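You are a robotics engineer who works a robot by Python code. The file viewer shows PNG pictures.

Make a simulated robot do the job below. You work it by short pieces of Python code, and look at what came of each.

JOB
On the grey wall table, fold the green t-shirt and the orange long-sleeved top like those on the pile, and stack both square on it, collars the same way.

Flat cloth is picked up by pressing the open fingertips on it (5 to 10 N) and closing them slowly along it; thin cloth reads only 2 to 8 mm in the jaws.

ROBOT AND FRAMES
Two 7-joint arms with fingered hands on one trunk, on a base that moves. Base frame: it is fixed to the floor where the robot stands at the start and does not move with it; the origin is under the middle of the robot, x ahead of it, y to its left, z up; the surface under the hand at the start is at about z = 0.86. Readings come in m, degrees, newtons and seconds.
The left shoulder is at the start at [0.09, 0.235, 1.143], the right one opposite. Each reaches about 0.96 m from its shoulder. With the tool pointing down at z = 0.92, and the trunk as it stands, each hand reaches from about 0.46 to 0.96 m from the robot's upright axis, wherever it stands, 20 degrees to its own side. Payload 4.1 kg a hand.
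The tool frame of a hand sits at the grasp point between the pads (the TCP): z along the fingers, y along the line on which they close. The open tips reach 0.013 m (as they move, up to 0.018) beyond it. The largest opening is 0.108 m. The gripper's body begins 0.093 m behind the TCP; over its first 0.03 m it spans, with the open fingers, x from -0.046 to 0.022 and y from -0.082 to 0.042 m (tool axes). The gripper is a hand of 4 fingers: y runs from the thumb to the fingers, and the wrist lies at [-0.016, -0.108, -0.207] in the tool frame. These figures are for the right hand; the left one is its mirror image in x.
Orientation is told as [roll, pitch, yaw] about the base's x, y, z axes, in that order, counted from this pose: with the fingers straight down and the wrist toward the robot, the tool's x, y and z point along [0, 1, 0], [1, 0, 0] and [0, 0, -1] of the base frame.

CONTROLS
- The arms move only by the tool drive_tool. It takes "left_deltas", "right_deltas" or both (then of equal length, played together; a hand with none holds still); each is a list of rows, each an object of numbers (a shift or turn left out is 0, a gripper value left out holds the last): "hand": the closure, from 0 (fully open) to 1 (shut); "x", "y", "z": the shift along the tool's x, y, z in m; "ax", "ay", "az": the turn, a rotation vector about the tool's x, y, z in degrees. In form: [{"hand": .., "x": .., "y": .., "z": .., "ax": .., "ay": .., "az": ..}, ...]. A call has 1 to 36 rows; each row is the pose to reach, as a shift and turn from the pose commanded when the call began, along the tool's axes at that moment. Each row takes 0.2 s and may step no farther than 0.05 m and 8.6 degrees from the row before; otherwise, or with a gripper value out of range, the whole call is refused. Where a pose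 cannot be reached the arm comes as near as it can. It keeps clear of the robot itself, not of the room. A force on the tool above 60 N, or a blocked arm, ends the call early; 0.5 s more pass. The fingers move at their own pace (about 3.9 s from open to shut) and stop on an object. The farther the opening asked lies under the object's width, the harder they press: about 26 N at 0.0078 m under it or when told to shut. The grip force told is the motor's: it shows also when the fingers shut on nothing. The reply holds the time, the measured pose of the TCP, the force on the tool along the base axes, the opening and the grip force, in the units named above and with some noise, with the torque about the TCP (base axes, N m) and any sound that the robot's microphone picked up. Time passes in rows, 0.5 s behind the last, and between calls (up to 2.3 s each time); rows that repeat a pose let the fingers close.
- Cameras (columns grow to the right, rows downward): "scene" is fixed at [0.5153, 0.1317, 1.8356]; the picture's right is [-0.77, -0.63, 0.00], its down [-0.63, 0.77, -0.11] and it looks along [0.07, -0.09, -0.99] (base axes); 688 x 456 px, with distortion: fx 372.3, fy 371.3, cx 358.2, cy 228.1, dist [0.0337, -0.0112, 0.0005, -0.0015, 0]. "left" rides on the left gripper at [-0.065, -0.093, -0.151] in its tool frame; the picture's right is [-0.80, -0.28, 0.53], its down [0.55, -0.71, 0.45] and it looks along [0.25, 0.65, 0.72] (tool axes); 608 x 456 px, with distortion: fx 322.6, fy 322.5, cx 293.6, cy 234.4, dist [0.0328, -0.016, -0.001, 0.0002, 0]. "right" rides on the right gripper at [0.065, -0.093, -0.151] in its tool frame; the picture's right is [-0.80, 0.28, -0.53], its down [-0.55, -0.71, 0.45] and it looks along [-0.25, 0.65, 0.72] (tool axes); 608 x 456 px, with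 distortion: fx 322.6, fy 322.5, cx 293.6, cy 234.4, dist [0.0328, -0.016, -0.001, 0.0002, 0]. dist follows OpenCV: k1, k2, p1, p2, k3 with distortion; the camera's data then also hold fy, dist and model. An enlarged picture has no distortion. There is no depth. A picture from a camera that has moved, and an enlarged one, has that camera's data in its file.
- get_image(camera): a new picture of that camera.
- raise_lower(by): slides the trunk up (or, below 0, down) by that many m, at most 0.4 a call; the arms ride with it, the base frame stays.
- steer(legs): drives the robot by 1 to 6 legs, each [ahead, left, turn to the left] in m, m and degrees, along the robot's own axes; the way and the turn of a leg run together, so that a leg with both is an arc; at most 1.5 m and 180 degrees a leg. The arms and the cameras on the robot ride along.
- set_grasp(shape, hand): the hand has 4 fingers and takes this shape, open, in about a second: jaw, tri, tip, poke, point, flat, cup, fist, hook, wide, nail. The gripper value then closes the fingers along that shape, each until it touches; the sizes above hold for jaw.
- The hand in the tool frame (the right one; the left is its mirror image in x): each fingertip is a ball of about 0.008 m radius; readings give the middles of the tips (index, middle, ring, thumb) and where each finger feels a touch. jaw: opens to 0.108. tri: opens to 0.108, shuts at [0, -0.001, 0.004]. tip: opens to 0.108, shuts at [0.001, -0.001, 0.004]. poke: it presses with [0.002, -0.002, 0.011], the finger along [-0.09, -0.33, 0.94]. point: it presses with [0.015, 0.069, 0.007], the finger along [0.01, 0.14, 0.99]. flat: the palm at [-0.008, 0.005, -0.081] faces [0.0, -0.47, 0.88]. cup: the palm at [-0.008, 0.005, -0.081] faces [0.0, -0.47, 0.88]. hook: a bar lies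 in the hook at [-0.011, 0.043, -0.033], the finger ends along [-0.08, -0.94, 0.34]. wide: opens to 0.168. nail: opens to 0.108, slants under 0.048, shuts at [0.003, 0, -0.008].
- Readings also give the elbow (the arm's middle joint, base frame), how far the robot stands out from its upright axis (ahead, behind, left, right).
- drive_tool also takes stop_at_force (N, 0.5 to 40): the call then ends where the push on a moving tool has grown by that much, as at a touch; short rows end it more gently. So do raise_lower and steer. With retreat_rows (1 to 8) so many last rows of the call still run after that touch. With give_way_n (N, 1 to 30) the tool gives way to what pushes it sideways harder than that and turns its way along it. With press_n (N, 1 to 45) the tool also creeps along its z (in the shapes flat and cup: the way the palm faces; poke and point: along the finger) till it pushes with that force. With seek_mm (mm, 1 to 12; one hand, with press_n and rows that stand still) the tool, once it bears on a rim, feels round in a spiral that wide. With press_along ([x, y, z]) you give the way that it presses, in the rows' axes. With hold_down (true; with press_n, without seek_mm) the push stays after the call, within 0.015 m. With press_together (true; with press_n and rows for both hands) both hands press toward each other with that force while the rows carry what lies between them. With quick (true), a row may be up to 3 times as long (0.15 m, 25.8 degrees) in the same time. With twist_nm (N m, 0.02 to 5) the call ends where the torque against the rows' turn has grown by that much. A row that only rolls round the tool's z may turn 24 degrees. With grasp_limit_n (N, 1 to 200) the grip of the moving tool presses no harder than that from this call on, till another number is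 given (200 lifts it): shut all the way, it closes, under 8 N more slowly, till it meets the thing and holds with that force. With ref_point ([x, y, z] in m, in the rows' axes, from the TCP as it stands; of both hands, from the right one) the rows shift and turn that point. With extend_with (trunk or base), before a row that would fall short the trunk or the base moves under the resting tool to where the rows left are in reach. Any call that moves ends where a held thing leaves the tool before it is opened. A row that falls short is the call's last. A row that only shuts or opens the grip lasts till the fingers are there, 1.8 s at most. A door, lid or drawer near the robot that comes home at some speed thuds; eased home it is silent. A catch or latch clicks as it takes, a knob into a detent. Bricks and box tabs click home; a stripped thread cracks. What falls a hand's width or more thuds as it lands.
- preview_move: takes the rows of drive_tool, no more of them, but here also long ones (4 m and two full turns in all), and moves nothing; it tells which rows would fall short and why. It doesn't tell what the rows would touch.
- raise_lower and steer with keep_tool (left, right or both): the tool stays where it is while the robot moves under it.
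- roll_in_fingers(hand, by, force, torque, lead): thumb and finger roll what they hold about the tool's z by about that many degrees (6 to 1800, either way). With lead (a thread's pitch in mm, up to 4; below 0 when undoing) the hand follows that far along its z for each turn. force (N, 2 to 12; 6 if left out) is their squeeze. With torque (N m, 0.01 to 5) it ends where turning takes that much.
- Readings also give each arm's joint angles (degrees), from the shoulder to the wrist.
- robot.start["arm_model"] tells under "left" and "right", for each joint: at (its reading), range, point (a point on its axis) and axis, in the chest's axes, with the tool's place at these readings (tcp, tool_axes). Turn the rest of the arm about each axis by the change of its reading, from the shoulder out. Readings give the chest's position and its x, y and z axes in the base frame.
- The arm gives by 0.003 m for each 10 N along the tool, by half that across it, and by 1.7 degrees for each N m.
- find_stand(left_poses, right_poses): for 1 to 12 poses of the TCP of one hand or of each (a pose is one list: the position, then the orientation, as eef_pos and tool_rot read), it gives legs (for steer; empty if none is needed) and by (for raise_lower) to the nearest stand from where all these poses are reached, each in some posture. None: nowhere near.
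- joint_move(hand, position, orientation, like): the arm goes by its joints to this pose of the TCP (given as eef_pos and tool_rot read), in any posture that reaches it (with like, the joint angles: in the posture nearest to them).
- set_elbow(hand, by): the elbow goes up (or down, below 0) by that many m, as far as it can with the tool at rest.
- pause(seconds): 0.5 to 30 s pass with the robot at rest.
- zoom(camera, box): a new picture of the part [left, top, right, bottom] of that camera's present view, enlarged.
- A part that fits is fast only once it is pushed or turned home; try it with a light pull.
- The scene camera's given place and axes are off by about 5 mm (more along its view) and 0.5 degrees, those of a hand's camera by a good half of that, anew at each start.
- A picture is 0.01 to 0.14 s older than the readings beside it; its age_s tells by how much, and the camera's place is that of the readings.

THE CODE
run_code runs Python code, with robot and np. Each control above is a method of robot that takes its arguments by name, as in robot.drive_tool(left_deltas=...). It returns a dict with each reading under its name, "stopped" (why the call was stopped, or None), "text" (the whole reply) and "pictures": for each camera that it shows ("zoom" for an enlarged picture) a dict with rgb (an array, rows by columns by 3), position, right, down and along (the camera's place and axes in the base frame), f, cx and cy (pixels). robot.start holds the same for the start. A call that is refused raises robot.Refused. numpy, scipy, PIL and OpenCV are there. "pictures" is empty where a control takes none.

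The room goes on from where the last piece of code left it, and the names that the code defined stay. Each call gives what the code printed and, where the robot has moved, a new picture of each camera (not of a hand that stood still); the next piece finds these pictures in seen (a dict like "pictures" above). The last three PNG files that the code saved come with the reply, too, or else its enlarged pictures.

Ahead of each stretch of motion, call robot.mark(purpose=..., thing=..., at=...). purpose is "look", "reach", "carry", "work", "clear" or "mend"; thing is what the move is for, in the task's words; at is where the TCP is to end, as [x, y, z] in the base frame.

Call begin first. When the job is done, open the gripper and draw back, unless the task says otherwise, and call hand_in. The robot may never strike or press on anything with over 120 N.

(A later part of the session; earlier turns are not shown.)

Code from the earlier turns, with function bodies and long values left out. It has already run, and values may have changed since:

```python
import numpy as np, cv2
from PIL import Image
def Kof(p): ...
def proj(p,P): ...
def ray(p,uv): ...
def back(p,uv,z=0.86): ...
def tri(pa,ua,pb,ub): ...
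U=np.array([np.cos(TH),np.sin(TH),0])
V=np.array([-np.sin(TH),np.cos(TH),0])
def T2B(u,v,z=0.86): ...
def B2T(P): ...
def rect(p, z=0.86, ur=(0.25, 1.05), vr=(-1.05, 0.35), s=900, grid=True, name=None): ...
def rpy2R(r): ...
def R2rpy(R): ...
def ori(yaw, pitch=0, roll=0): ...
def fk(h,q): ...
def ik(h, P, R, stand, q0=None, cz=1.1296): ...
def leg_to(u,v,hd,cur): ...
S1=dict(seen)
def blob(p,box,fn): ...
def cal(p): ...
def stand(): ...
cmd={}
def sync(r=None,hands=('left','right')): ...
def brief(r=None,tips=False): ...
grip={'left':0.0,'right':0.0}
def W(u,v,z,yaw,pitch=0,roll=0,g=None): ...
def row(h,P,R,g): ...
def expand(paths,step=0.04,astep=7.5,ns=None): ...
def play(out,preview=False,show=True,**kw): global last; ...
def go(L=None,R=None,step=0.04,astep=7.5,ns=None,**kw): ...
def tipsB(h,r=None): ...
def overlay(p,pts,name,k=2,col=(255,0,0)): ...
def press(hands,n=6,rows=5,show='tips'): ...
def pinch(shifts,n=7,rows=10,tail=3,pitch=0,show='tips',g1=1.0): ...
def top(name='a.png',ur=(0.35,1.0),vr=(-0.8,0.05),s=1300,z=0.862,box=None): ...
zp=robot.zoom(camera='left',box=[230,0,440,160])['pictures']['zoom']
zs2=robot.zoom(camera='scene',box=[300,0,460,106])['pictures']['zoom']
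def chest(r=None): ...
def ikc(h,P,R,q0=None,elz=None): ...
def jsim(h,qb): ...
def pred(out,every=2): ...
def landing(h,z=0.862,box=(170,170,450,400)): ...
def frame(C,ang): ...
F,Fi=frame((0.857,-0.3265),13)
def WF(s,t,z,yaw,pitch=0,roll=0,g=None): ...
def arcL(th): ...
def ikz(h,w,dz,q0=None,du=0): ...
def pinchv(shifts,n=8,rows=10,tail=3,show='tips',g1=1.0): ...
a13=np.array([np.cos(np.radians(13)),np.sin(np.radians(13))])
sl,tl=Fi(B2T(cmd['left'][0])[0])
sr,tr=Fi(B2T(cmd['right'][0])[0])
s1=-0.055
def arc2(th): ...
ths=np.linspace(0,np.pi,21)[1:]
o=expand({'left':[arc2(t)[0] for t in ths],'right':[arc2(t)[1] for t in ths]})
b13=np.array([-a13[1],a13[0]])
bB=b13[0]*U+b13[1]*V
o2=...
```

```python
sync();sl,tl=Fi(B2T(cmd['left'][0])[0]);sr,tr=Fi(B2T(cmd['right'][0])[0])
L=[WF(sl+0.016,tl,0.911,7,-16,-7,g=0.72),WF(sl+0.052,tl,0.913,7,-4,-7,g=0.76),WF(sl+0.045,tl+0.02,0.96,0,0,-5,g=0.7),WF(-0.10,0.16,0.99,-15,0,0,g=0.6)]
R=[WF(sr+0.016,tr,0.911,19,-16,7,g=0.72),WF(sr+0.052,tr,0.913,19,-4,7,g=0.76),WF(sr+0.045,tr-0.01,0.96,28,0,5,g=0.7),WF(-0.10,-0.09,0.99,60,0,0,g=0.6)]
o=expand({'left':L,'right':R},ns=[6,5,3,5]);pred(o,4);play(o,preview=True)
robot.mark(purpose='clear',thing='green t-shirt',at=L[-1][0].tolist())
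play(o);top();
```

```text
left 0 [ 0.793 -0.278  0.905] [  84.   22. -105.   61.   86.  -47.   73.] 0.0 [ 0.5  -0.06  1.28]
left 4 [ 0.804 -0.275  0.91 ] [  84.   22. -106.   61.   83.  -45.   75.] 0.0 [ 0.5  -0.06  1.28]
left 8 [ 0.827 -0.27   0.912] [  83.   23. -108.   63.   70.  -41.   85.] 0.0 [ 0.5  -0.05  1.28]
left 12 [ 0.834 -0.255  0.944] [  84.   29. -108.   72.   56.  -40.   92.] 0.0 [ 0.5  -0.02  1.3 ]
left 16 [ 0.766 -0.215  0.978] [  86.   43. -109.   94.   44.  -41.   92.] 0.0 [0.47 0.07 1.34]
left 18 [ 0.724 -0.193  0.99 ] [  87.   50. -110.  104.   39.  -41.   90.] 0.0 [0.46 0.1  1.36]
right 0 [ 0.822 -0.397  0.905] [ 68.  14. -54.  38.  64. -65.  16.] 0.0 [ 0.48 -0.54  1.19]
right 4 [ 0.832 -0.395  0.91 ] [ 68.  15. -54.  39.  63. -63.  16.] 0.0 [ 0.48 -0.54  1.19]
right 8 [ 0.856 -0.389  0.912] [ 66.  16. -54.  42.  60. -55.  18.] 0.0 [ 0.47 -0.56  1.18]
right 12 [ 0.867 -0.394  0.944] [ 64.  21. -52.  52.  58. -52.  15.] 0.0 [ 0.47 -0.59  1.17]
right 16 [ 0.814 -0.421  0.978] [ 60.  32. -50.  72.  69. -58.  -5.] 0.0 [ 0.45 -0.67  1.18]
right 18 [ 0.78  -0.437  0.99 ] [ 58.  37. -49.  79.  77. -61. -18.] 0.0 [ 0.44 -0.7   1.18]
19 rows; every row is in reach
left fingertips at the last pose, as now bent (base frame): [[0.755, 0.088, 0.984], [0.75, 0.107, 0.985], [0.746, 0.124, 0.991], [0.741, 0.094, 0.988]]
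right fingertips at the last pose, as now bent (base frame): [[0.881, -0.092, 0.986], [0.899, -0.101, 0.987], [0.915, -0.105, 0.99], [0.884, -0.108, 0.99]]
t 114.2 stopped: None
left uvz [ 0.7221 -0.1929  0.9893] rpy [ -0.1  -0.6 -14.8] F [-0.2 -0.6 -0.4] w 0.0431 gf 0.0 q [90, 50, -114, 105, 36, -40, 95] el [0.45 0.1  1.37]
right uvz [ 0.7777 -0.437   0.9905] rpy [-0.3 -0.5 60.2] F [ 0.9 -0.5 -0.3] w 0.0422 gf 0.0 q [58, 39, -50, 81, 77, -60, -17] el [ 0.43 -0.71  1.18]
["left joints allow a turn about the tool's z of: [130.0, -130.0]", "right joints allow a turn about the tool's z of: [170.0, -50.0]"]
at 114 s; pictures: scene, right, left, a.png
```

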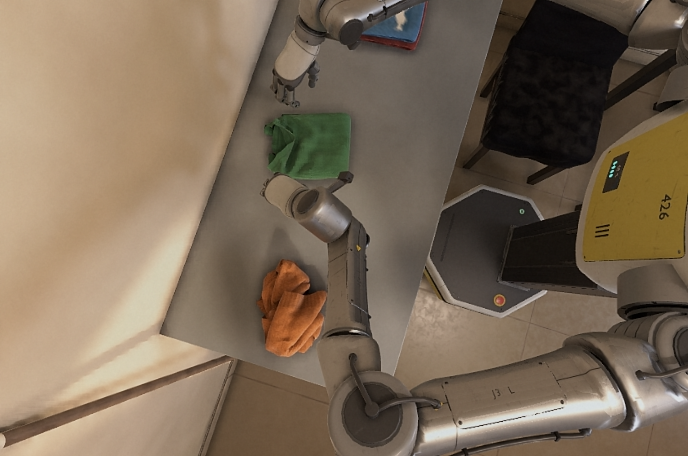

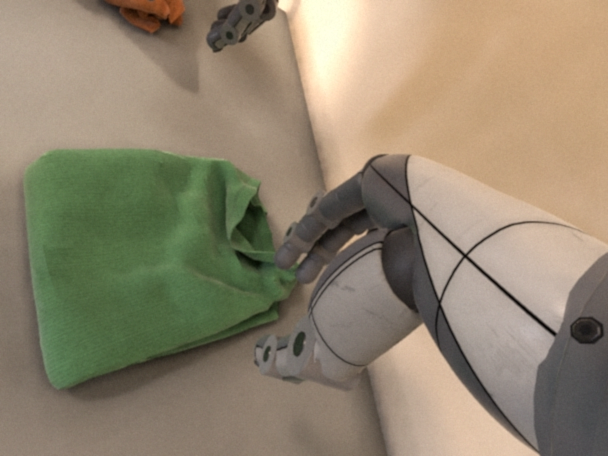

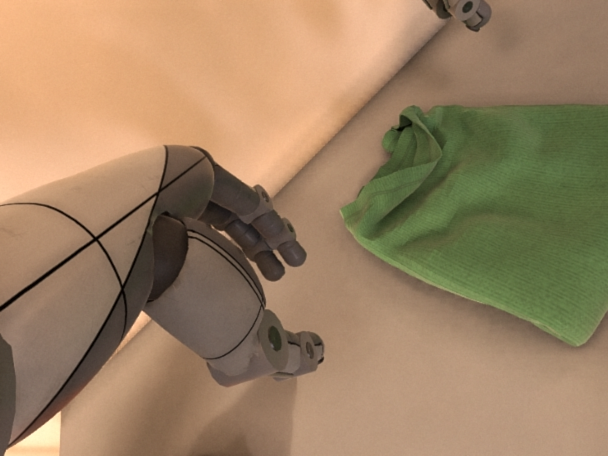

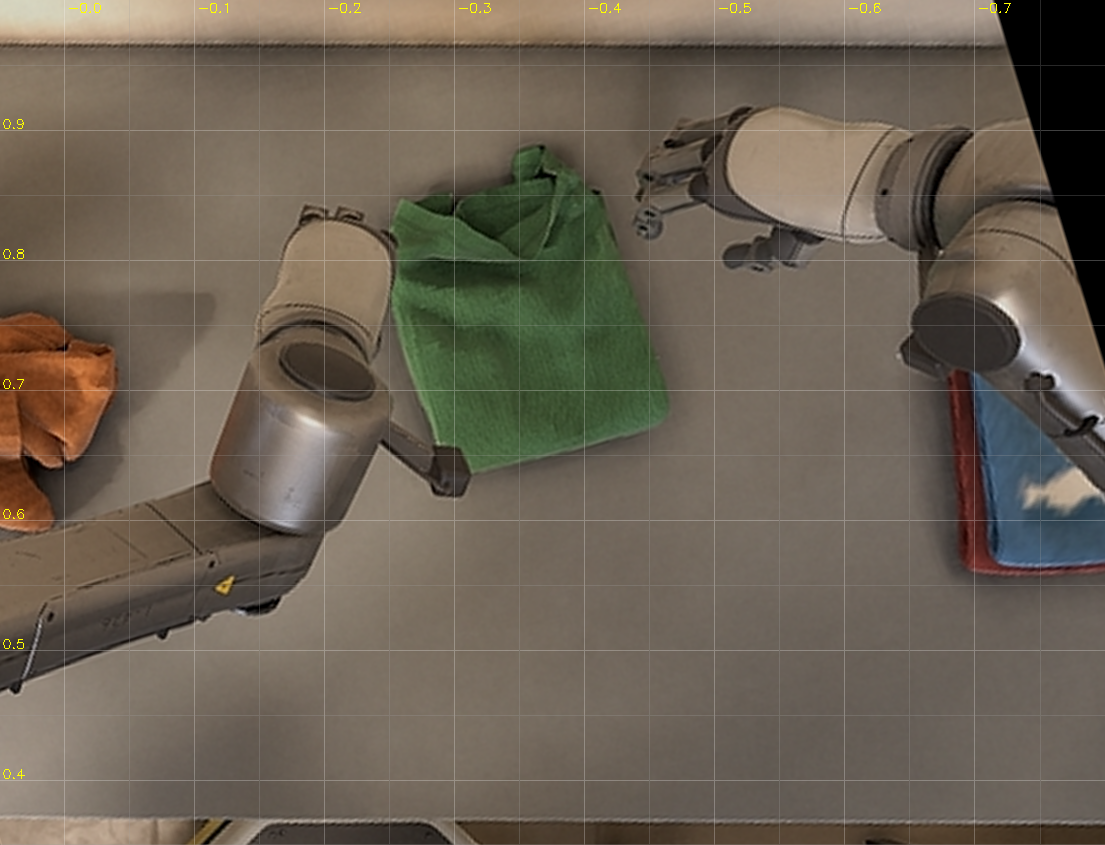

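```python
for nm,pts in (('right',[[26,175],[48,152],[57,388],[30,270]]),('left',[[578,346]])):
    c=B2T(back(seen[nm],pts,0.872));print(c.round(3),[np.round(Fi(x),3) for x in c])
q=[80,25,-70,70,95,-90,-130]
for w in [W(0.72,-0.36,0.96,130),W(0.649,-0.313,0.92,198),W(0.649,-0.313,0.878,198),W(0.44,-0.22,0.89,198),W(0.50,-0.13,0.89,160),W(0.6,-0.11,0.89,129),W(0.74,-0.2,0.89,65),W(0.76,-0.33,0.89,10)]:
    q,e,er,el=ikz('right',w,0,q0=q,du=0.062);print(B2T(w[0])[0].round(3),q.round(0),round(e,4),round(er,1),(el+[0.062,0,0]).round(2))
```

```text
[[ 0.635 -0.305  0.872]
 [ 0.644 -0.279  0.872]
 [ 0.675 -0.459  0.872]
 [ 0.649 -0.382  0.872]] [array([-0.212,  0.071]), array([-0.196,  0.094]), array([-0.207, -0.088]), array([-0.215, -0.007])]
[[ 0.635 -0.291  0.872]] [array([-0.208,  0.085])]
[ 0.72 -0.36  0.96] [ 70.  31. -67.  72. 113. -80. -82.] 0.0 0.0 [ 0.54 -0.64  1.23]
[ 0.649 -0.313  0.92 ] [  75.   15.  -78.   69.  106. -104. -129.] 0.0 0.0 [ 0.55 -0.53  1.22]
[ 0.649 -0.313  0.878] [  72.   12.  -80.   63.  103. -102. -132.] 0.0 0.0 [ 0.54 -0.51  1.2 ]
[ 0.44 -0.22  0.89] [ 68.   9. -82.  99. 103. -91. -97.] 0.0 0.0 [ 0.53 -0.51  1.17]
[ 0.5  -0.13  0.89] [ 67.   5. -76.  82. 101. -77. -76.] 0.0 0.0 [ 0.52 -0.48  1.16]
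[ 0.6  -0.11  0.89] [ 68.   5. -72.  71.  97. -65. -61.] 0.0 0.0 [ 0.52 -0.48  1.17]
[ 0.74 -0.2   0.89] [ 52.  14. -57.  79.  51. -57.  -1.] 0.0 0.0 [ 0.49 -0.56  1.09]
[ 0.76 -0.33  0.89] [ 36.  13. -45.  90.   9. -77.  46.] 0.0 0.0 [ 0.41 -0.59  1.02]
at 114 s; pictures: none, as the robot has not moved
```

```python
robot.mark(purpose='reach',thing='green t-shirt',at=WF(-0.203,0.062,0.905,198)[0].tolist())
last=robot.steer(legs=[[0.06,0,0]]);brief();sync();print(stand())
L=[W(0.76,-0.06,1.03,-25,0,0),W(0.74,0.06,1.06,-35,0,0),W(0.74,0.08,1.06,-35,0,0)]
R=[W(0.74,-0.37,0.98,125,0,0,g=0.7),WF(-0.20,0.055,0.945,188,0,0,g=0.74),WF(-0.203,0.064,0.905,198,-2,0,g=0.74)]
o=expand({'left':L,'right':R},step=0.035,astep=7.5);pred(o,5);r=play(o,preview=True)
```

```text
t 116.0 stopped: None
left uvz [ 0.7829 -0.1927  0.9896] rpy [  0.    0.  -14.7] F [ 0.6 -1.  -2.6] w 0.0432 gf 0.1 q [90, 49, -115, 105, 38, -40, 94] el [0.51 0.1  1.37]
right uvz [ 0.8386 -0.4372  0.9902] rpy [ 0.  -0.2 60.1] F [ 0.3 -0.4 -1.3] w 0.0422 gf 0.0 q [58, 38, -50, 81, 77, -60, -16] el [ 0.49 -0.71  1.19]
(np.float64(0.08787181095932482), np.float64(-0.31321895670397837), np.float64(-0.09999999999999787))
left 0 [ 0.78  -0.178  0.994] [  91.   51. -115.  105.   38.  -37.   92.] 0.0 [0.51 0.11 1.38]
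left 5 [ 0.768 -0.104  1.017] [  93.   61. -120.  109.   39.  -27.   83.] 0.0 [0.47 0.16 1.41]
left 10 [ 0.756 -0.033  1.037] [ 100.   69. -131.  109.   43.  -15.   72.] 0.0 [0.43 0.18 1.44]
left 15 [0.744 0.033 1.053] [ 111.   70. -146.  108.   67.   -1.   45.] 0.0 [0.41 0.18 1.49]
left 19 [0.74 0.08 1.06] [ 102.   79. -124.  104.  109.  -18.   -5.] 0.0 [0.38 0.22 1.45]
right 0 [ 0.828 -0.43   0.989] [ 59.  37. -49.  79.  82. -63. -26.] 0.0 [ 0.5  -0.7   1.19]
right 5 [ 0.773 -0.392  0.983] [ 61.  32. -47.  74.  96. -79. -60.] 0.0 [ 0.52 -0.67  1.19]
right 10 [ 0.72  -0.358  0.972] [ 65.  25. -51.  69. 101. -96. -86.] 0.0 [ 0.53 -0.62  1.19]
right 15 [ 0.67  -0.329  0.953] [  67.   18.  -58.   70.  100. -108. -108.] 0.0 [ 0.54 -0.57  1.19]
right 19 [ 0.645 -0.31   0.905] [  67.   13.  -67.   71.   93. -110. -126.] 0.0 [ 0.53 -0.53  1.17]
20 rows; every row is in reach
left fingertips at the last pose, as now bent (base frame): [[0.68, 0.34, 1.056], [0.684, 0.358, 1.056], [0.688, 0.376, 1.06], [0.625, 0.364, 1.057]]
right fingertips at the last pose, as now bent (base frame): [[0.698, -0.067, 0.9], [0.687, -0.053, 0.9], [0.673, -0.039, 0.904], [0.736, -0.02, 0.903]]
at 116 s; pictures: scene, right, left
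```

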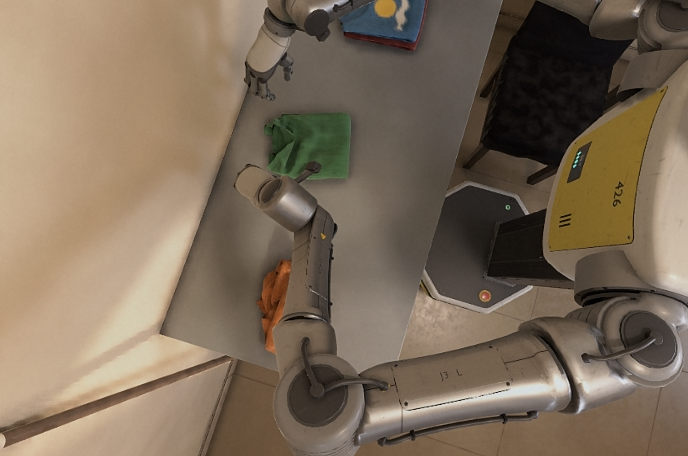

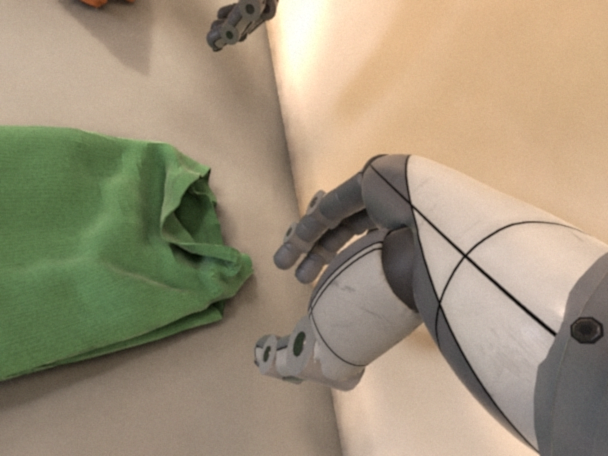

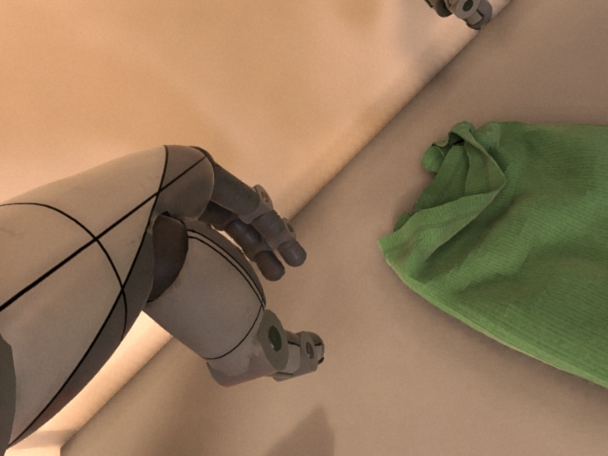

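```python
last=robot.set_elbow(hand='left',by=-0.17);brief();sync(hands=('left',))
o=expand({'left':L,'right':R},step=0.035,astep=7.5);pred({'left':o['left']},5)
play(o,show='tips');zr=landing('right',z=0.866,box=(90,150,440,440))
```

```text
t 117.4 stopped: None
left uvz [ 0.7832 -0.192   0.9891] rpy [  0.    0.1 -14.7] F [-0.6 -1.3 -0.8] w 0.0432 gf 0.1 q [60, 47, -71, 105, 39, -64, 64] el [0.48 0.13 1.21]
right uvz [ 0.8389 -0.437   0.9898] rpy [ 0.  -0.2 60.1] F [-0.  -0.1 -0.9] w 0.0422 gf 0.2 q [58, 38, -50, 81, 77, -60, -17] el [ 0.49 -0.71  1.18]
left 0 [ 0.781 -0.177  0.994] [ 60.  49. -71. 105.  41. -62.  62.] 0.0 [0.48 0.14 1.22]
left 5 [ 0.768 -0.104  1.016] [ 59.  60. -69. 110.  49. -54.  51.] 0.0 [0.44 0.2  1.25]
left 10 [ 0.756 -0.033  1.037] [ 59.  70. -68. 111.  61. -47.  36.] 0.0 [0.4  0.24 1.29]
left 15 [0.744 0.033 1.053] [ 58.  78. -66. 109.  77. -42.  16.] 0.0 [0.36 0.26 1.32]
left 19 [0.74 0.08 1.06] [ 57.  82. -64. 105.  88. -42.   2.] 0.0 [0.34 0.27 1.33]
t 122.6 stopped: None
left uvz [0.7399 0.0788 1.0595] rpy [ -0.1  -0.2 -34.8] F [-0.  -1.2 -1.3] w 0.0432 gf 0.0 q [58, 82, -65, 107, 87, -41, 4] el [0.34 0.27 1.33]
   tips [[-0.0085, 0.0292, 0.004], [0.0095, 0.0293, 0.004], [0.028, 0.0283, 0.0005], [0.0019, -0.0299, 0.003]] {}
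right uvz [ 0.6451 -0.31    0.9045] rpy [   0.     1.9 -162.1] F [1.1 0.4 0.5] w 0.0292 gf 0.1 q [73, 16, -78, 72, 103, -101, -127] el [ 0.54 -0.54  1.21]
   tips [[0.0081, 0.0224, 0.0037], [-0.0096, 0.0215, 0.0044], [-0.0286, 0.0227, -0.0002], [-0.0005, -0.023, 0.0028]] {}
["left joints allow a turn about the tool's z of: [170.0, -160.0]", "right joints allow a turn about the tool's z of: [240.0, -70.0]"]
right [[0.626, -0.325, 0.9], [0.622, -0.307, 0.899], [0.615, -0.29, 0.904], [0.667, -0.302, 0.902]]
at 123 s; pictures: scene, right, left, right.png
```

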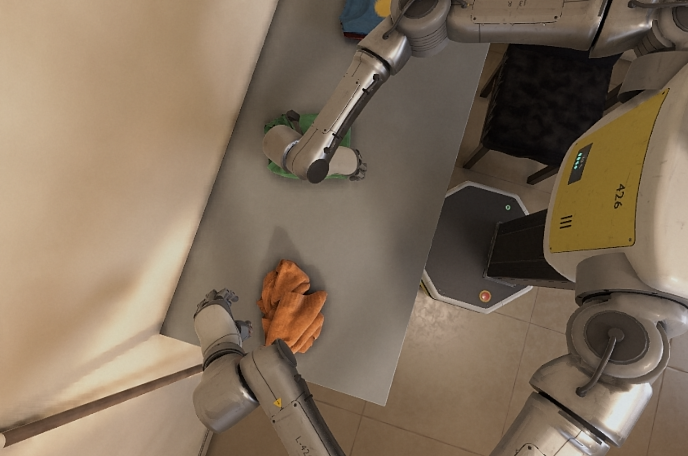

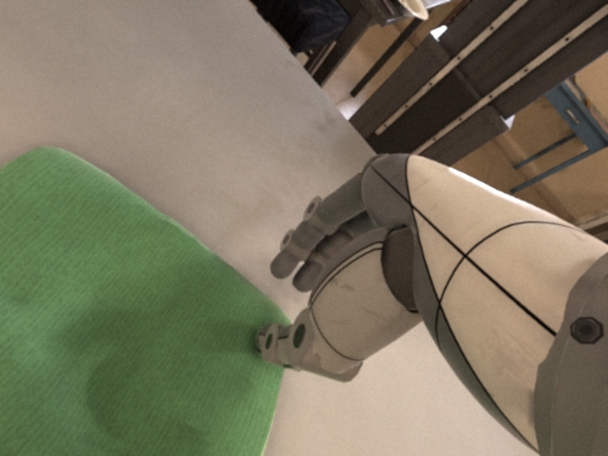

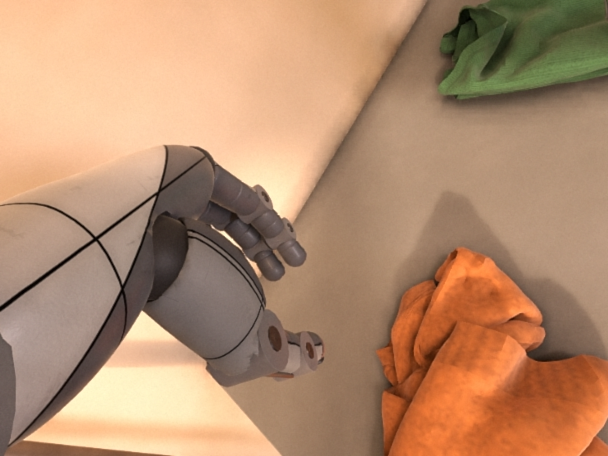

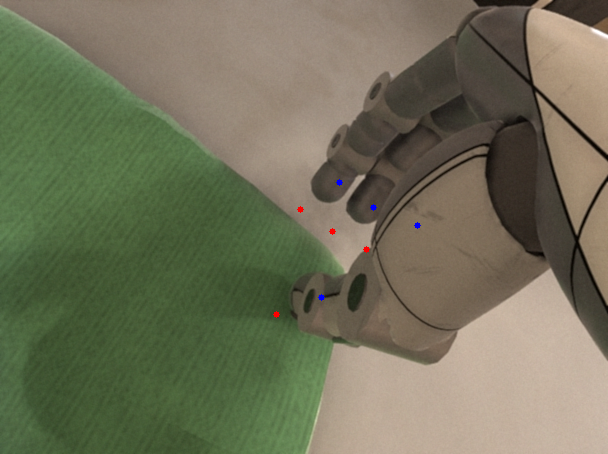

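```python
robot.mark(purpose='reach',thing='green t-shirt',at=WF(-0.183,0.060,0.876,198)[0].tolist())
go(None,[WF(-0.202,0.060,0.880,197,-3,0)],ns=[4],show=False)
press(('right',),7,5,show='tips')
pinchv({'right':a13*0.018},n=8,rows=10)
robot.zoom(camera='right',box=[70,150,390,420]);
```

```text
t 125.0 stopped: None
left uvz [0.7397 0.079  1.0596] rpy [ -0.1  -0.2 -34.8] F [-0.5 -1.  -0.7] w 0.0432 gf 0.0 q [58, 82, -65, 106, 87, -41, 4] el [0.34 0.27 1.33]
   tips [[-0.0085, 0.0292, 0.004], [0.0095, 0.0293, 0.004], [0.028, 0.0283, 0.0005], [0.0019, -0.0299, 0.003]] {}
right uvz [ 0.6473 -0.3135  0.8787] rpy [ 1.00e-01  3.20e+00 -1.63e+02] F [0.1 0.2 6. ] w 0.0288 gf 0.1 q [71, 15, -79, 71, 101, -99, -128] el [ 0.54 -0.54  1.2 ]
   tips [[0.0081, 0.0224, 0.0037], [-0.0096, 0.0215, 0.0044], [-0.0286, 0.0227, -0.0002], [-0.0011, -0.0223, 0.0029]] {}
["right joints allow a turn about the tool's z of: [250.0, -70.0]"]
t 128.2 stopped: None
left uvz [0.7394 0.0789 1.0598] rpy [ -0.1  -0.2 -34.8] F [-0.3 -1.1 -1.3] w 0.0432 gf 0.0 q [58, 82, -65, 106, 87, -41, 4] el [0.34 0.27 1.33]
   tips [[-0.0085, 0.0292, 0.004], [0.0095, 0.0293, 0.004], [0.028, 0.0283, 0.0005], [0.0019, -0.0299, 0.003]] {}
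right uvz [ 0.664  -0.3098  0.8761] rpy [ 1.000e-01  3.000e+00 -1.631e+02] F [-2.8 -1.9  7.7] w 0.009 gf 26.2 q [72, 12, -79, 63, 100, -100, -132] el [ 0.54 -0.52  1.2 ]
   tips [[0.0067, 0.0142, 0.0036], [-0.0095, 0.0129, 0.0043], [-0.0275, 0.0074, 0.0], [0.0025, -0.0042, -0.0001]] {}
["right joints allow a turn about the tool's z of: [260.0, -60.0]"]
at 128 s; pictures: scene, right, 148_zoom.png
```

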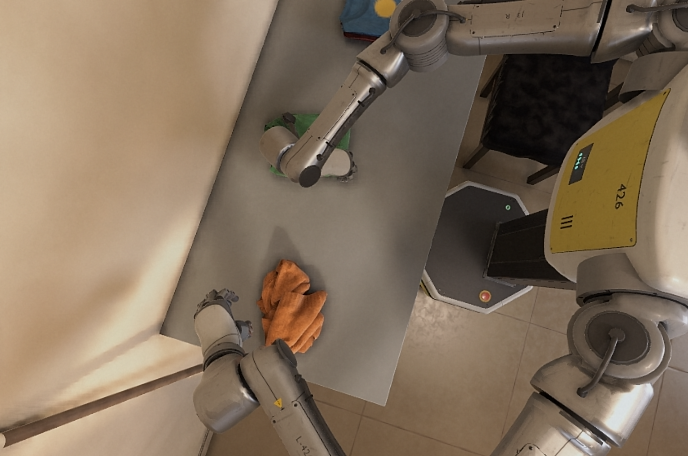

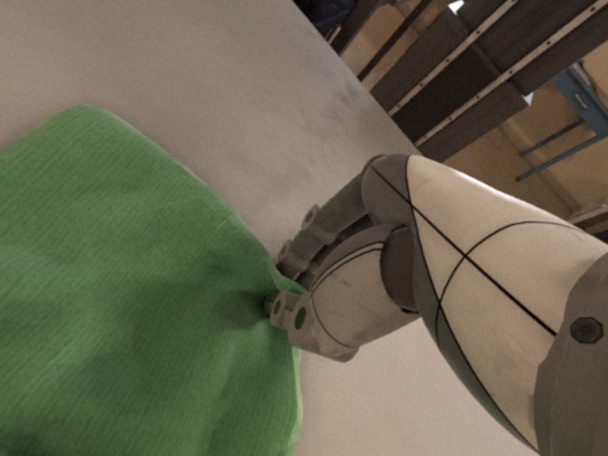

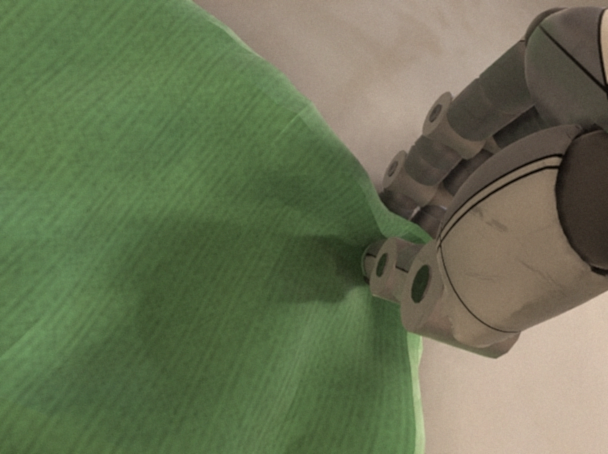

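```python
sync(hands=('right',))
G0=B2T(cmd['right'][0])[0][:2];e0=156.;Lp=0.162;y0=197.
def ev(a): return np.array([np.cos(np.radians(a)),np.sin(np.radians(a))])
traj=[];G=G0.copy();al=0.
for i in range(11):
    G=G+0.02*ev(e0+2);traj.append((G.copy(),0.))
for i in range(38):
    d=188/38;Q=G-Lp*ev(e0-al);al+=d;G=Q+(Lp+0.12*Lp*np.radians(d))*ev(e0-al);traj.append((G.copy(),al))
print([(g.round(2).tolist(),round(a)) for g,a in traj[::5]],traj[-1])
RW=[W(G0[0]-0.002,G0[1]+0.001,0.890,y0,-3)]+[W(g[0],g[1],0.895,y0-a,-3) for g,a in traj]
o=expand({'right':RW});pred(o,8)
robot.mark(purpose='carry',thing='green t-shirt',at=RW[-1][0].tolist())
play({'right':o['right'][:24]});
```

```text
[([0.65, -0.3], 0), ([0.55, -0.26], 0), ([0.46, -0.23], 0), ([0.49, -0.17], 25), ([0.55, -0.13], 49), ([0.62, -0.11], 74), ([0.69, -0.13], 99), ([0.74, -0.17], 124), ([0.78, -0.24], 148), ([0.78, -0.31], 173)] (array([ 0.76511344, -0.3457102 ]), 187.99999999999997)
right 0 [ 0.662 -0.309  0.89 ] [  73.   13.  -78.   64.  101. -101. -131.] 0.0 [ 0.54 -0.52  1.2 ]
right 8 [ 0.516 -0.25   0.895] [  69.   14.  -79.   93.  101.  -94. -105.] 0.0 [ 0.53 -0.53  1.18]
right 16 [ 0.495 -0.166  0.895] [ 67.   8. -76.  88. 100. -83. -83.] 0.0 [ 0.52 -0.49  1.17]
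right 24 [ 0.593 -0.114  0.895] [ 68.   5. -71.  73.  94. -69. -61.] 0.0 [ 0.52 -0.48  1.17]
right 32 [ 0.701 -0.135  0.895] [ 66.   9. -69.  68.  80. -55. -30.] 0.0 [ 0.52 -0.5   1.16]
right 40 [ 0.771 -0.222  0.895] [ 56.  15. -61.  75.  49. -57.  12.] 0.0 [ 0.5  -0.56  1.12]
right 48 [ 0.771 -0.333  0.895] [ 43.  19. -52.  88.  21. -74.  49.] 0.0 [ 0.45 -0.62  1.06]
right 49 [ 0.765 -0.346  0.895] [ 42.  20. -51.  90.  19. -77.  53.] 0.0 [ 0.44 -0.62  1.05]
t 133.5 stopped: None
left uvz [0.74   0.0789 1.0593] rpy [ -0.1  -0.2 -34.8] F [ 0.9 -0.2 -0.4] w 0.0432 gf 0.1 q [58, 82, -65, 107, 87, -41, 4] el [0.34 0.27 1.33]
right uvz [ 0.5791 -0.1168  0.8919] rpy [  0.4   3.  137.8] F [-0.8 -0.6 -0.8] w 0.001 gf 25.8 q [67, 5, -72, 75, 95, -71, -63] el [ 0.52 -0.48  1.16]
["right joints allow a turn about the tool's z of: [140.0, -50.0]"]
at 134 s; pictures: scene, right
```

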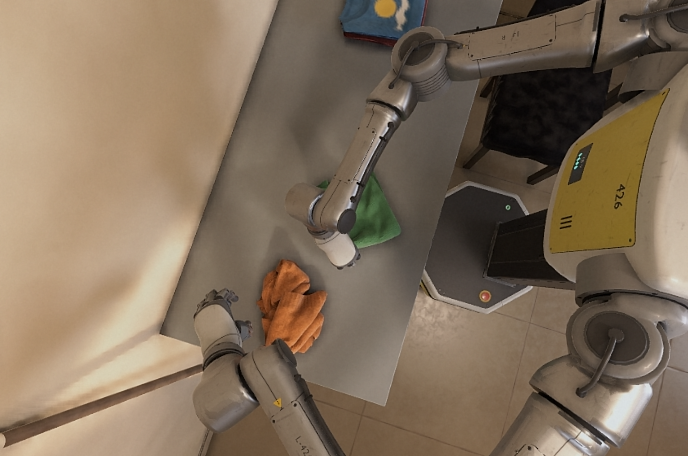

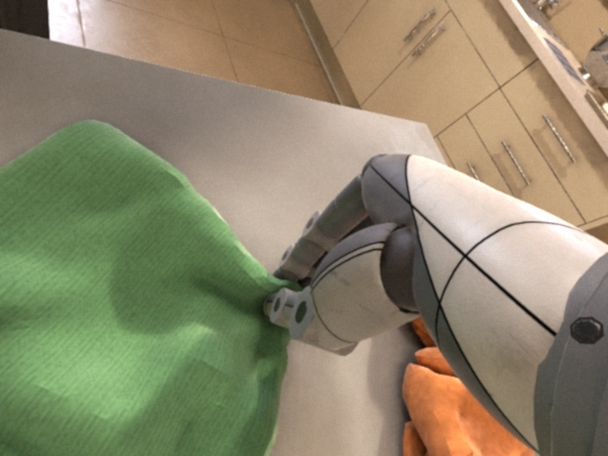

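```python
play({'right':o['right'][24:]},show='tips');top();
```

```text
t 139.2 stopped: None
left uvz [0.7398 0.0788 1.0596] rpy [ -0.1  -0.2 -34.8] F [ 0.4  0.  -0.9] w 0.0432 gf 0.0 q [58, 82, -65, 106, 87, -41, 3] el [0.34 0.27 1.33]
   tips [[-0.0085, 0.0292, 0.004], [0.0095, 0.0293, 0.004], [0.028, 0.0283, 0.0005], [0.0019, -0.0299, 0.003]] {}
right uvz [ 0.7657 -0.3458  0.8925] rpy [0.  2.8 9.1] F [ 1.   1.  -0.1] w 0.0007 gf 25.7 q [48, 26, -62, 92, 24, -73, 63] el [ 0.46 -0.65  1.09]
   tips [[0.0055, 0.0123, 0.0053], [-0.0091, 0.0102, 0.0049], [-0.0277, 0.0028, 0.0001], [0.0024, -0.0036, 0.0023]] {}
["right joints allow a turn about the tool's z of: [110.0, -120.0]"]
at 139 s; pictures: scene, right, a.png
```

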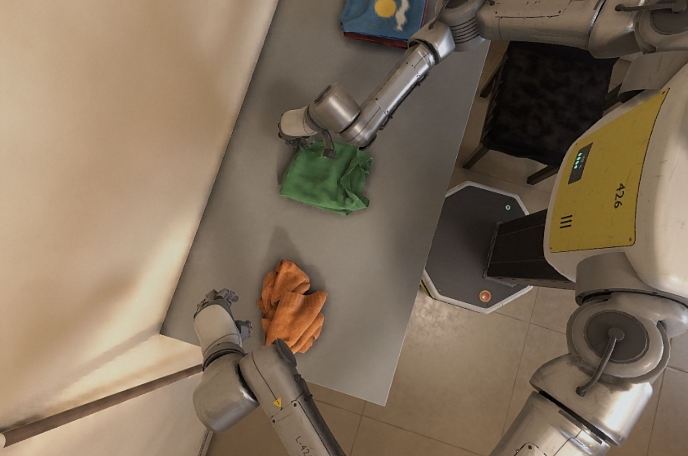

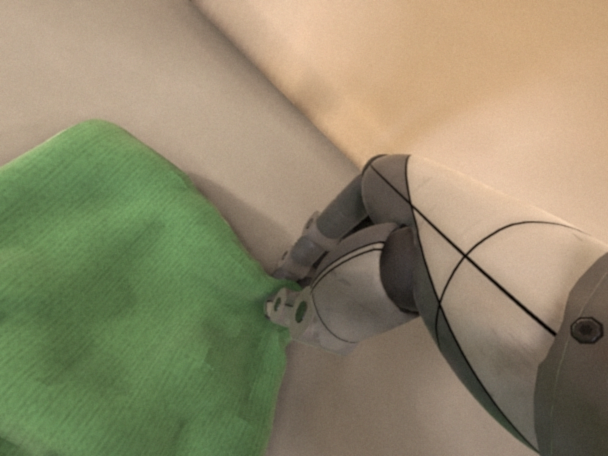

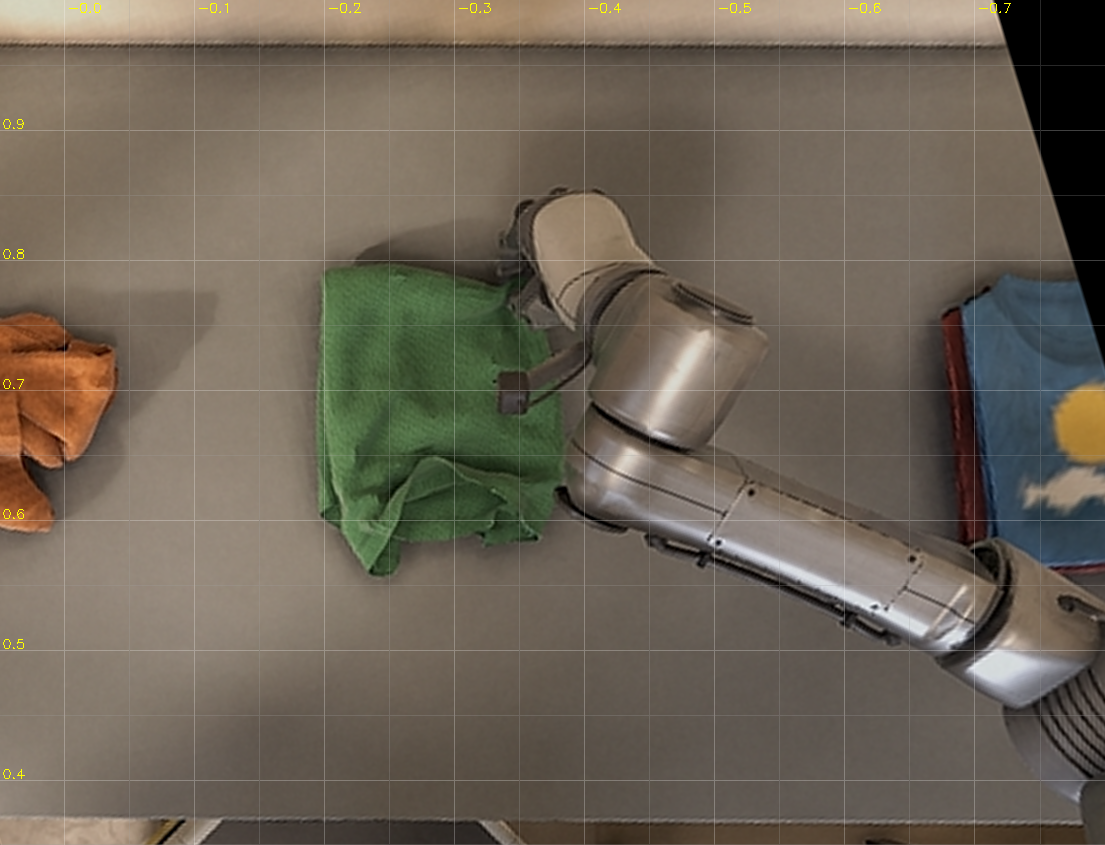

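```python
a=rect(zp,z=0.897,ur=(0.5,0.85),vr=(-0.95,-0.6),s=1700)
b=rect(cal(zs2),z=0.897,ur=(0.5,0.85),vr=(-0.95,-0.6),s=1700)
c=rect(S1['right'],z=0.897,ur=(0.5,0.85),vr=(-0.95,-0.6),s=1700)
Image.fromarray(np.hstack([a,b,c])).save('a.png')
```

```text
at 139 s; pictures: a.png
```

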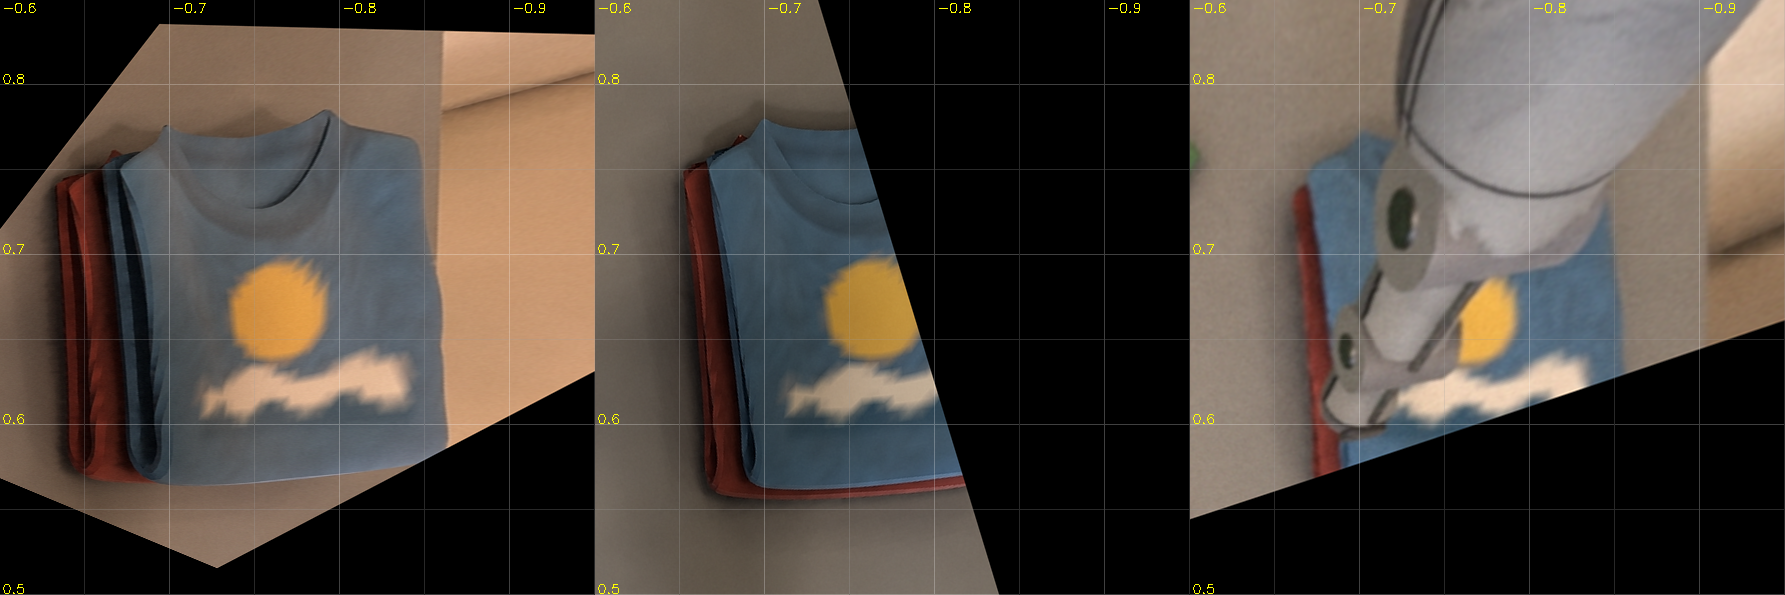

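```python
FP,FPi=frame((0.570,-0.777),6)
def WP(s,t,z,yaw,pitch=0,roll=0,g=None):
    p=FP(s,t);return W(p[0],p[1],z,yaw+6,pitch,roll,g)
for hd in (-20,-30):
  for h,sg in (('left',1),('right',-1)):
    q=[70,20,-80,90,45,-85,90] if h=='left' else [50,40,-60,90,50,-70,40]
    for s,z,pi in ((0.25,1.11,15),(0.12,1.02,25),(0.02,0.925,35)):
        w=WP(s,sg*0.062,z,-sg*10,pi,-sg*6)
        q,e,er,el=ik(h,w[0],w[1],(0.088,-0.313,hd),q0=q,cz=1.308);print(hd,h,s,q.round(0),round(e,4),round(er,1),el.round(2))
sync()
Rr=cmd['right'];gr=B2T(Rr[0])[0]
L=[W(0.77,-0.15,0.97,-20,0,-3,g=0.7),W(0.785,-0.224,0.905,-13,-3,-5,g=0.74)]
R=[W(gr[0],gr[1],gr[2],10,-3,3),W(gr[0],gr[1],gr[2],11,-3,6)]
o=expand({'left':L,'right':R},step=0.035);pred(o,5);play(o,preview=True);
```

```text
-20 left 0.25 [ 84.  12. -80.  66.  33. -77.  98.] 0.0 0.0 [ 0.59 -0.31  1.28]
-20 left 0.12 [ 76.   5. -90.  79.  15. -92. 116.] 0.0 0.0 [ 0.56 -0.32  1.21]
-20 left 0.02 [  67.   -8. -104.   71.    5. -100.  128.] 0.0 0.0 [ 0.49 -0.36  1.14]
-20 right 0.25 [ 63.  40. -36.  64.  79. -55. -12.] 0.0 0.0 [ 0.35 -0.83  1.22]
-20 right 0.12 [ 36.  55. -34.  94.  78. -35.  -8.] 0.0 0.0 [ 0.19 -0.9   1.15]
-20 right 0.02 [ 15.  56. -24.  99.  99. -23. -40.] 0.0 0.0 [ 0.07 -0.89  1.1 ]
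-30 left 0.25 [ 79.  27. -77.  80.  31. -85. 102.] 0.0 0.0 [ 0.64 -0.3   1.27]
-30 left 0.12 [  71.   17.  -87.   90.   13. -100.  118.] 0.0 0.0 [ 0.6  -0.33  1.2 ]
-30 left 0.02 [  64.    3. -100.   80.    2. -108.  129.] 0.0 0.0 [ 0.53 -0.37  1.13]
-30 right 0.25 [ 75.  22. -37.  42.  81. -55. -25.] 0.0 0.0 [ 0.36 -0.78  1.26]
-30 right 0.12 [ 45.  38. -33.  84.  75. -44. -16.] 0.0 0.0 [ 0.19 -0.86  1.12]
-30 right 0.02 [ 26.  43. -28.  92.  92. -32. -40.] 0.0 0.0 [ 0.08 -0.85  1.06]
left 0 [0.744 0.05  1.048] [ 57.  79. -66. 107.  80. -41.  12.] 0.0 [0.35 0.27 1.32]
left 5 [ 0.762 -0.093  0.992] [ 53.  60. -65. 108.  50. -52.  45.] 0.0 [0.42 0.2  1.23]
left 10 [ 0.785 -0.224  0.905] [ 53.  37. -68.  93.  36. -59.  62.] 0.0 [0.47 0.09 1.14]
right 0 [ 0.766 -0.346  0.892] [ 48.  26. -62.  91.  24. -72.  62.] 0.0 [ 0.46 -0.65  1.09]
right 5 [ 0.766 -0.346  0.892] [ 47.  26. -61.  92.  25. -70.  62.] 0.0 [ 0.46 -0.65  1.09]
right 10 [ 0.766 -0.346  0.892] [ 46.  28. -60.  92.  28. -67.  60.] 0.0 [ 0.46 -0.66  1.09]
11 rows; every row is in reach
left fingertips at the last pose, as now bent (base frame): [[0.84, 0.087, 0.9], [0.837, 0.105, 0.898], [0.834, 0.124, 0.901], [0.78, 0.089, 0.903]]
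right fingertips at the last pose, as now bent (base frame): [[0.846, -0.017, 0.887], [0.852, -0.029, 0.885], [0.857, -0.049, 0.889], [0.835, -0.028, 0.89]]
at 139 s; pictures: scene
```

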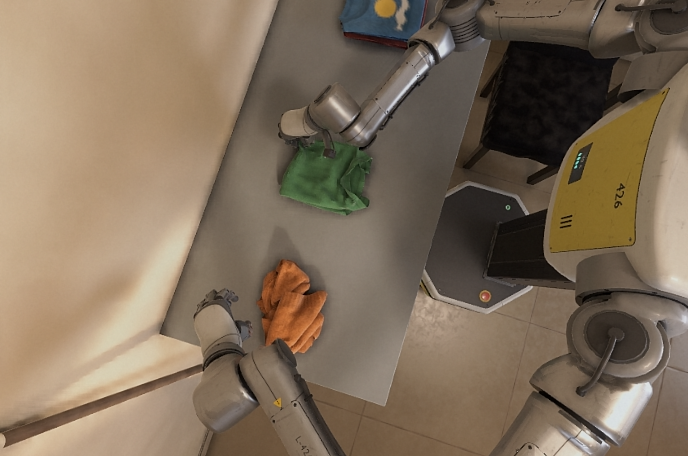

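```python
robot.mark(purpose='reach',thing='green t-shirt',at=L[-1][0].tolist())
play(o,show='tips');zl=landing('left',z=0.866,box=(170,150,520,440));zr=robot.zoom(camera='right',box=[0,60,340,360])['pictures']['zoom']
print(B2T(back(seen['left'],[[300,300]],0.872)))
```

```text
t 142.2 stopped: None
left uvz [ 0.7834 -0.2245  0.9044] rpy [ -4.6   3.1 -13.2] F [-1.5  0.9  0.1] w 0.0277 gf 0.1 q [54, 38, -71, 94, 36, -58, 64] el [0.48 0.09 1.15]
   tips [[-0.0086, 0.0227, 0.0046], [0.01, 0.0221, 0.0039], [0.0276, 0.0232, 0.0], [0.0008, -0.023, 0.0033]] {}
right uvz [ 0.7652 -0.3457  0.8926] rpy [ 5.8  3.1 10.9] F [ 0.5  0.1 -0.6] w 0.0007 gf 26.1 q [46, 28, -60, 93, 27, -68, 61] el [ 0.46 -0.66  1.09]
   tips [[0.0055, 0.0123, 0.0053], [-0.0091, 0.0102, 0.0049], [-0.0277, 0.0028, 0.0001], [0.0024, -0.0036, 0.0023]] {}
["left joints allow a turn about the tool's z of: [100.0, -40.0]", "right joints allow a turn about the tool's z of: [40.0, -110.0]"]
left [[0.803, -0.238, 0.899], [0.807, -0.22, 0.899], [0.812, -0.203, 0.901], [0.761, -0.219, 0.902]]
[[0.87859363 0.07734228 0.872     ]]
at 143 s; pictures: scene, right, left, left.png
```

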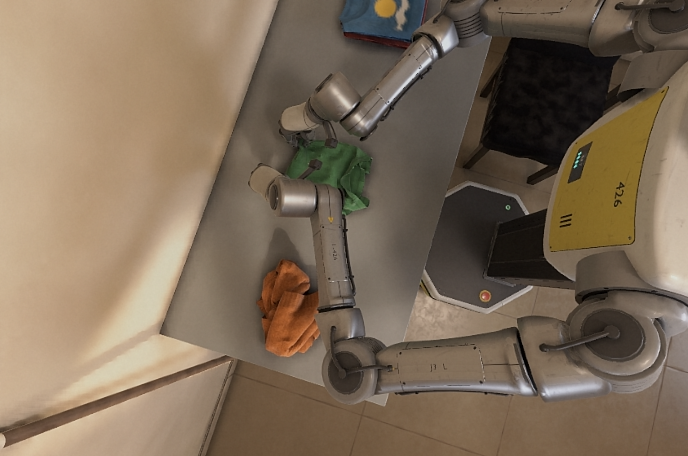

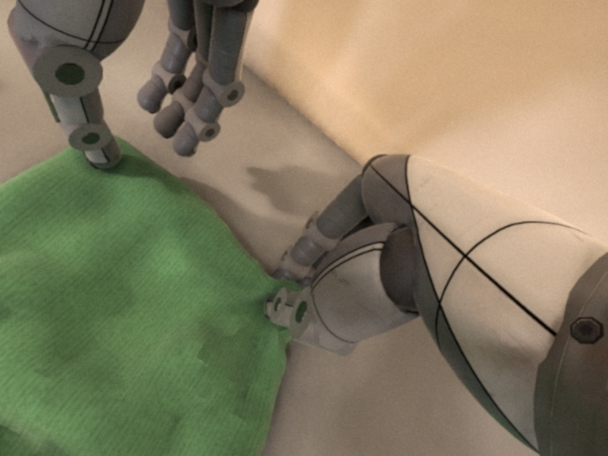

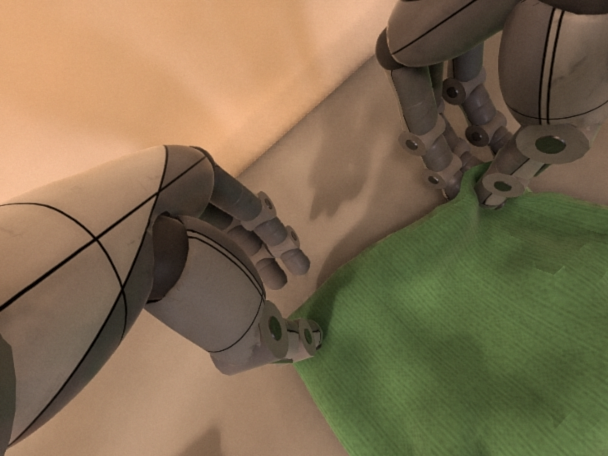

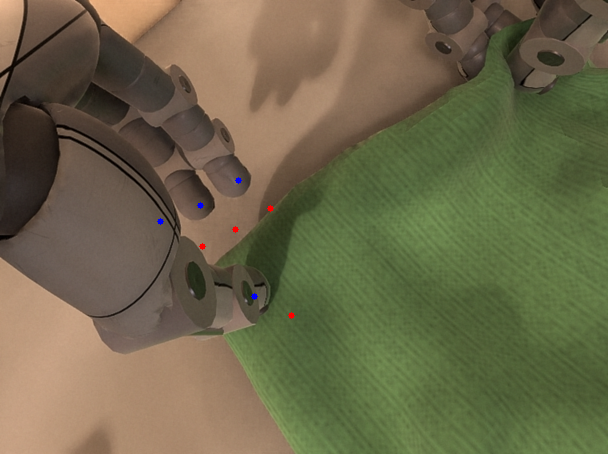

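```python
robot.mark(purpose='reach',thing='green t-shirt',at=T2B(0.768,-0.22,0.876).tolist())
go([W(0.7855,-0.222,0.880,-11,-3,-4)],ns=[4],show=False)
press(('left',),7,5,show=False)
pinchv({'left':np.array([-0.018,0.001])},n=8,rows=10)
robot.zoom(camera='right',box=[0,60,340,360]);
```

```text
t 148.5 stopped: None
left uvz [ 0.7669 -0.2224  0.8749] rpy [ -4.    2.7 -11.3] F [ 1.4 -0.9  9.6] w 0.0041 gf 26.2 q [51, 38, -72, 94, 30, -59, 68] el [0.46 0.09 1.13]
   tips [[-0.0163, 0.007, 0.003], [0.0104, 0.0115, 0.004], [0.0282, 0.0048, 0.0], [-0.0021, -0.0017, 0.0001]] {}
right uvz [ 0.7653 -0.3462  0.8926] rpy [ 5.8  3.1 10.9] F [ 0.6  0.9 -0.3] w 0.0007 gf 25.6 q [46, 28, -60, 93, 27, -68, 61] el [ 0.46 -0.66  1.09]
   tips [[0.0055, 0.0123, 0.0053], [-0.0091, 0.0102, 0.0049], [-0.0277, 0.0028, 0.0001], [0.0024, -0.0036, 0.0023]] {}
["left joints allow a turn about the tool's z of: [40.0, -40.0]"]
at 149 s; pictures: scene, left, 164_zoom.png
```

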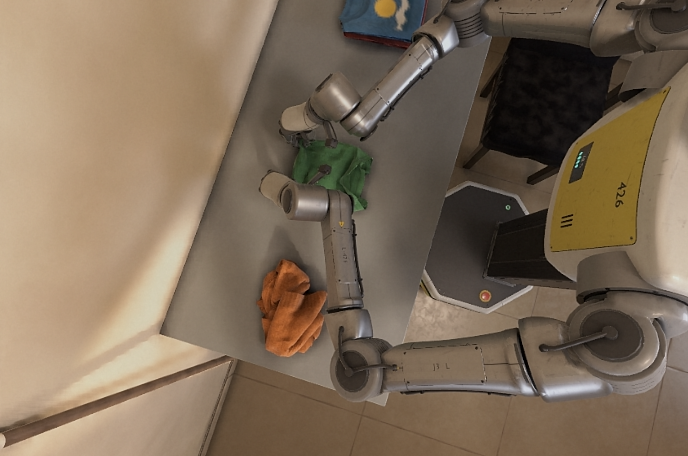

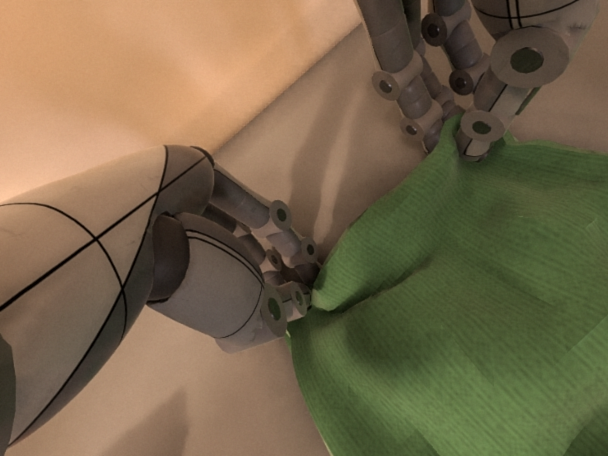

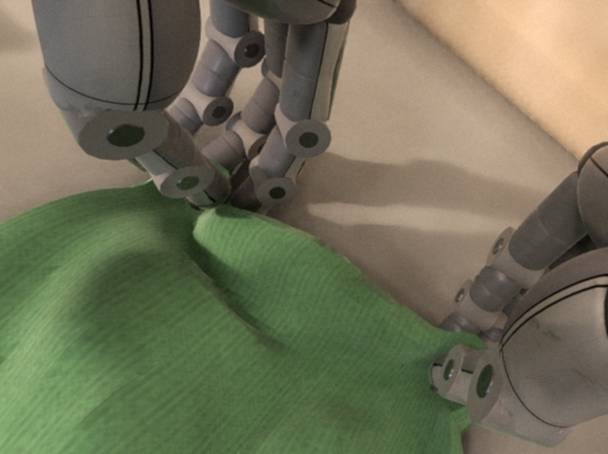

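```python
sync()
def pair(u,v,z,ang=0,pitch=0,half=0.063,toe=11,roll=5):
    b=np.array([-np.sin(np.radians(ang)),np.cos(np.radians(ang))])
    return W(u+b[0]*half,v+b[1]*half,z,ang-toe,pitch,-roll),W(u-b[0]*half,v-b[1]*half,z,ang+toe,pitch,roll)
def gopair(ps,**kw): return go([p[0] for p in ps],[p[1] for p in ps],**kw)
robot.mark(purpose='carry',thing='green t-shirt',at=T2B(0.68,-0.285,1.13).tolist())
gopair([pair(0.766,-0.284,0.90,0,-3),pair(0.755,-0.284,0.965,0,-3)],step=0.015,show='tips');
```

```text
t 151.3 stopped: None
left uvz [ 0.7541 -0.2204  0.9603] rpy [ -4.7   3.1 -10.8] F [ 0.1 -2.5 -2.2] w 0.0 gf 25.8 q [56, 43, -68, 106, 37, -67, 69] el [0.47 0.12 1.18]
   tips [[-0.01, 0.0109, 0.0066], [0.0106, 0.0074, 0.0036], [0.0287, 0.0014, -0.0005], [-0.0029, -0.0011, -0.0003]] {}
right uvz [ 0.7556 -0.3475  0.9645] rpy [ 5.4  3.2 11. ] F [ 0.3  1.  -2.5] w 0.0007 gf 26.2 q [50, 31, -57, 102, 32, -77, 62] el [ 0.47 -0.68  1.12]
   tips [[0.0055, 0.0123, 0.0053], [-0.0091, 0.0102, 0.0049], [-0.0277, 0.0028, 0.0001], [0.0024, -0.0036, 0.0023]] {}
["left joints allow a turn about the tool's z of: [150.0, -40.0]", "right joints allow a turn about the tool's z of: [40.0, -140.0]"]
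at 151 s; pictures: scene, right, left
```

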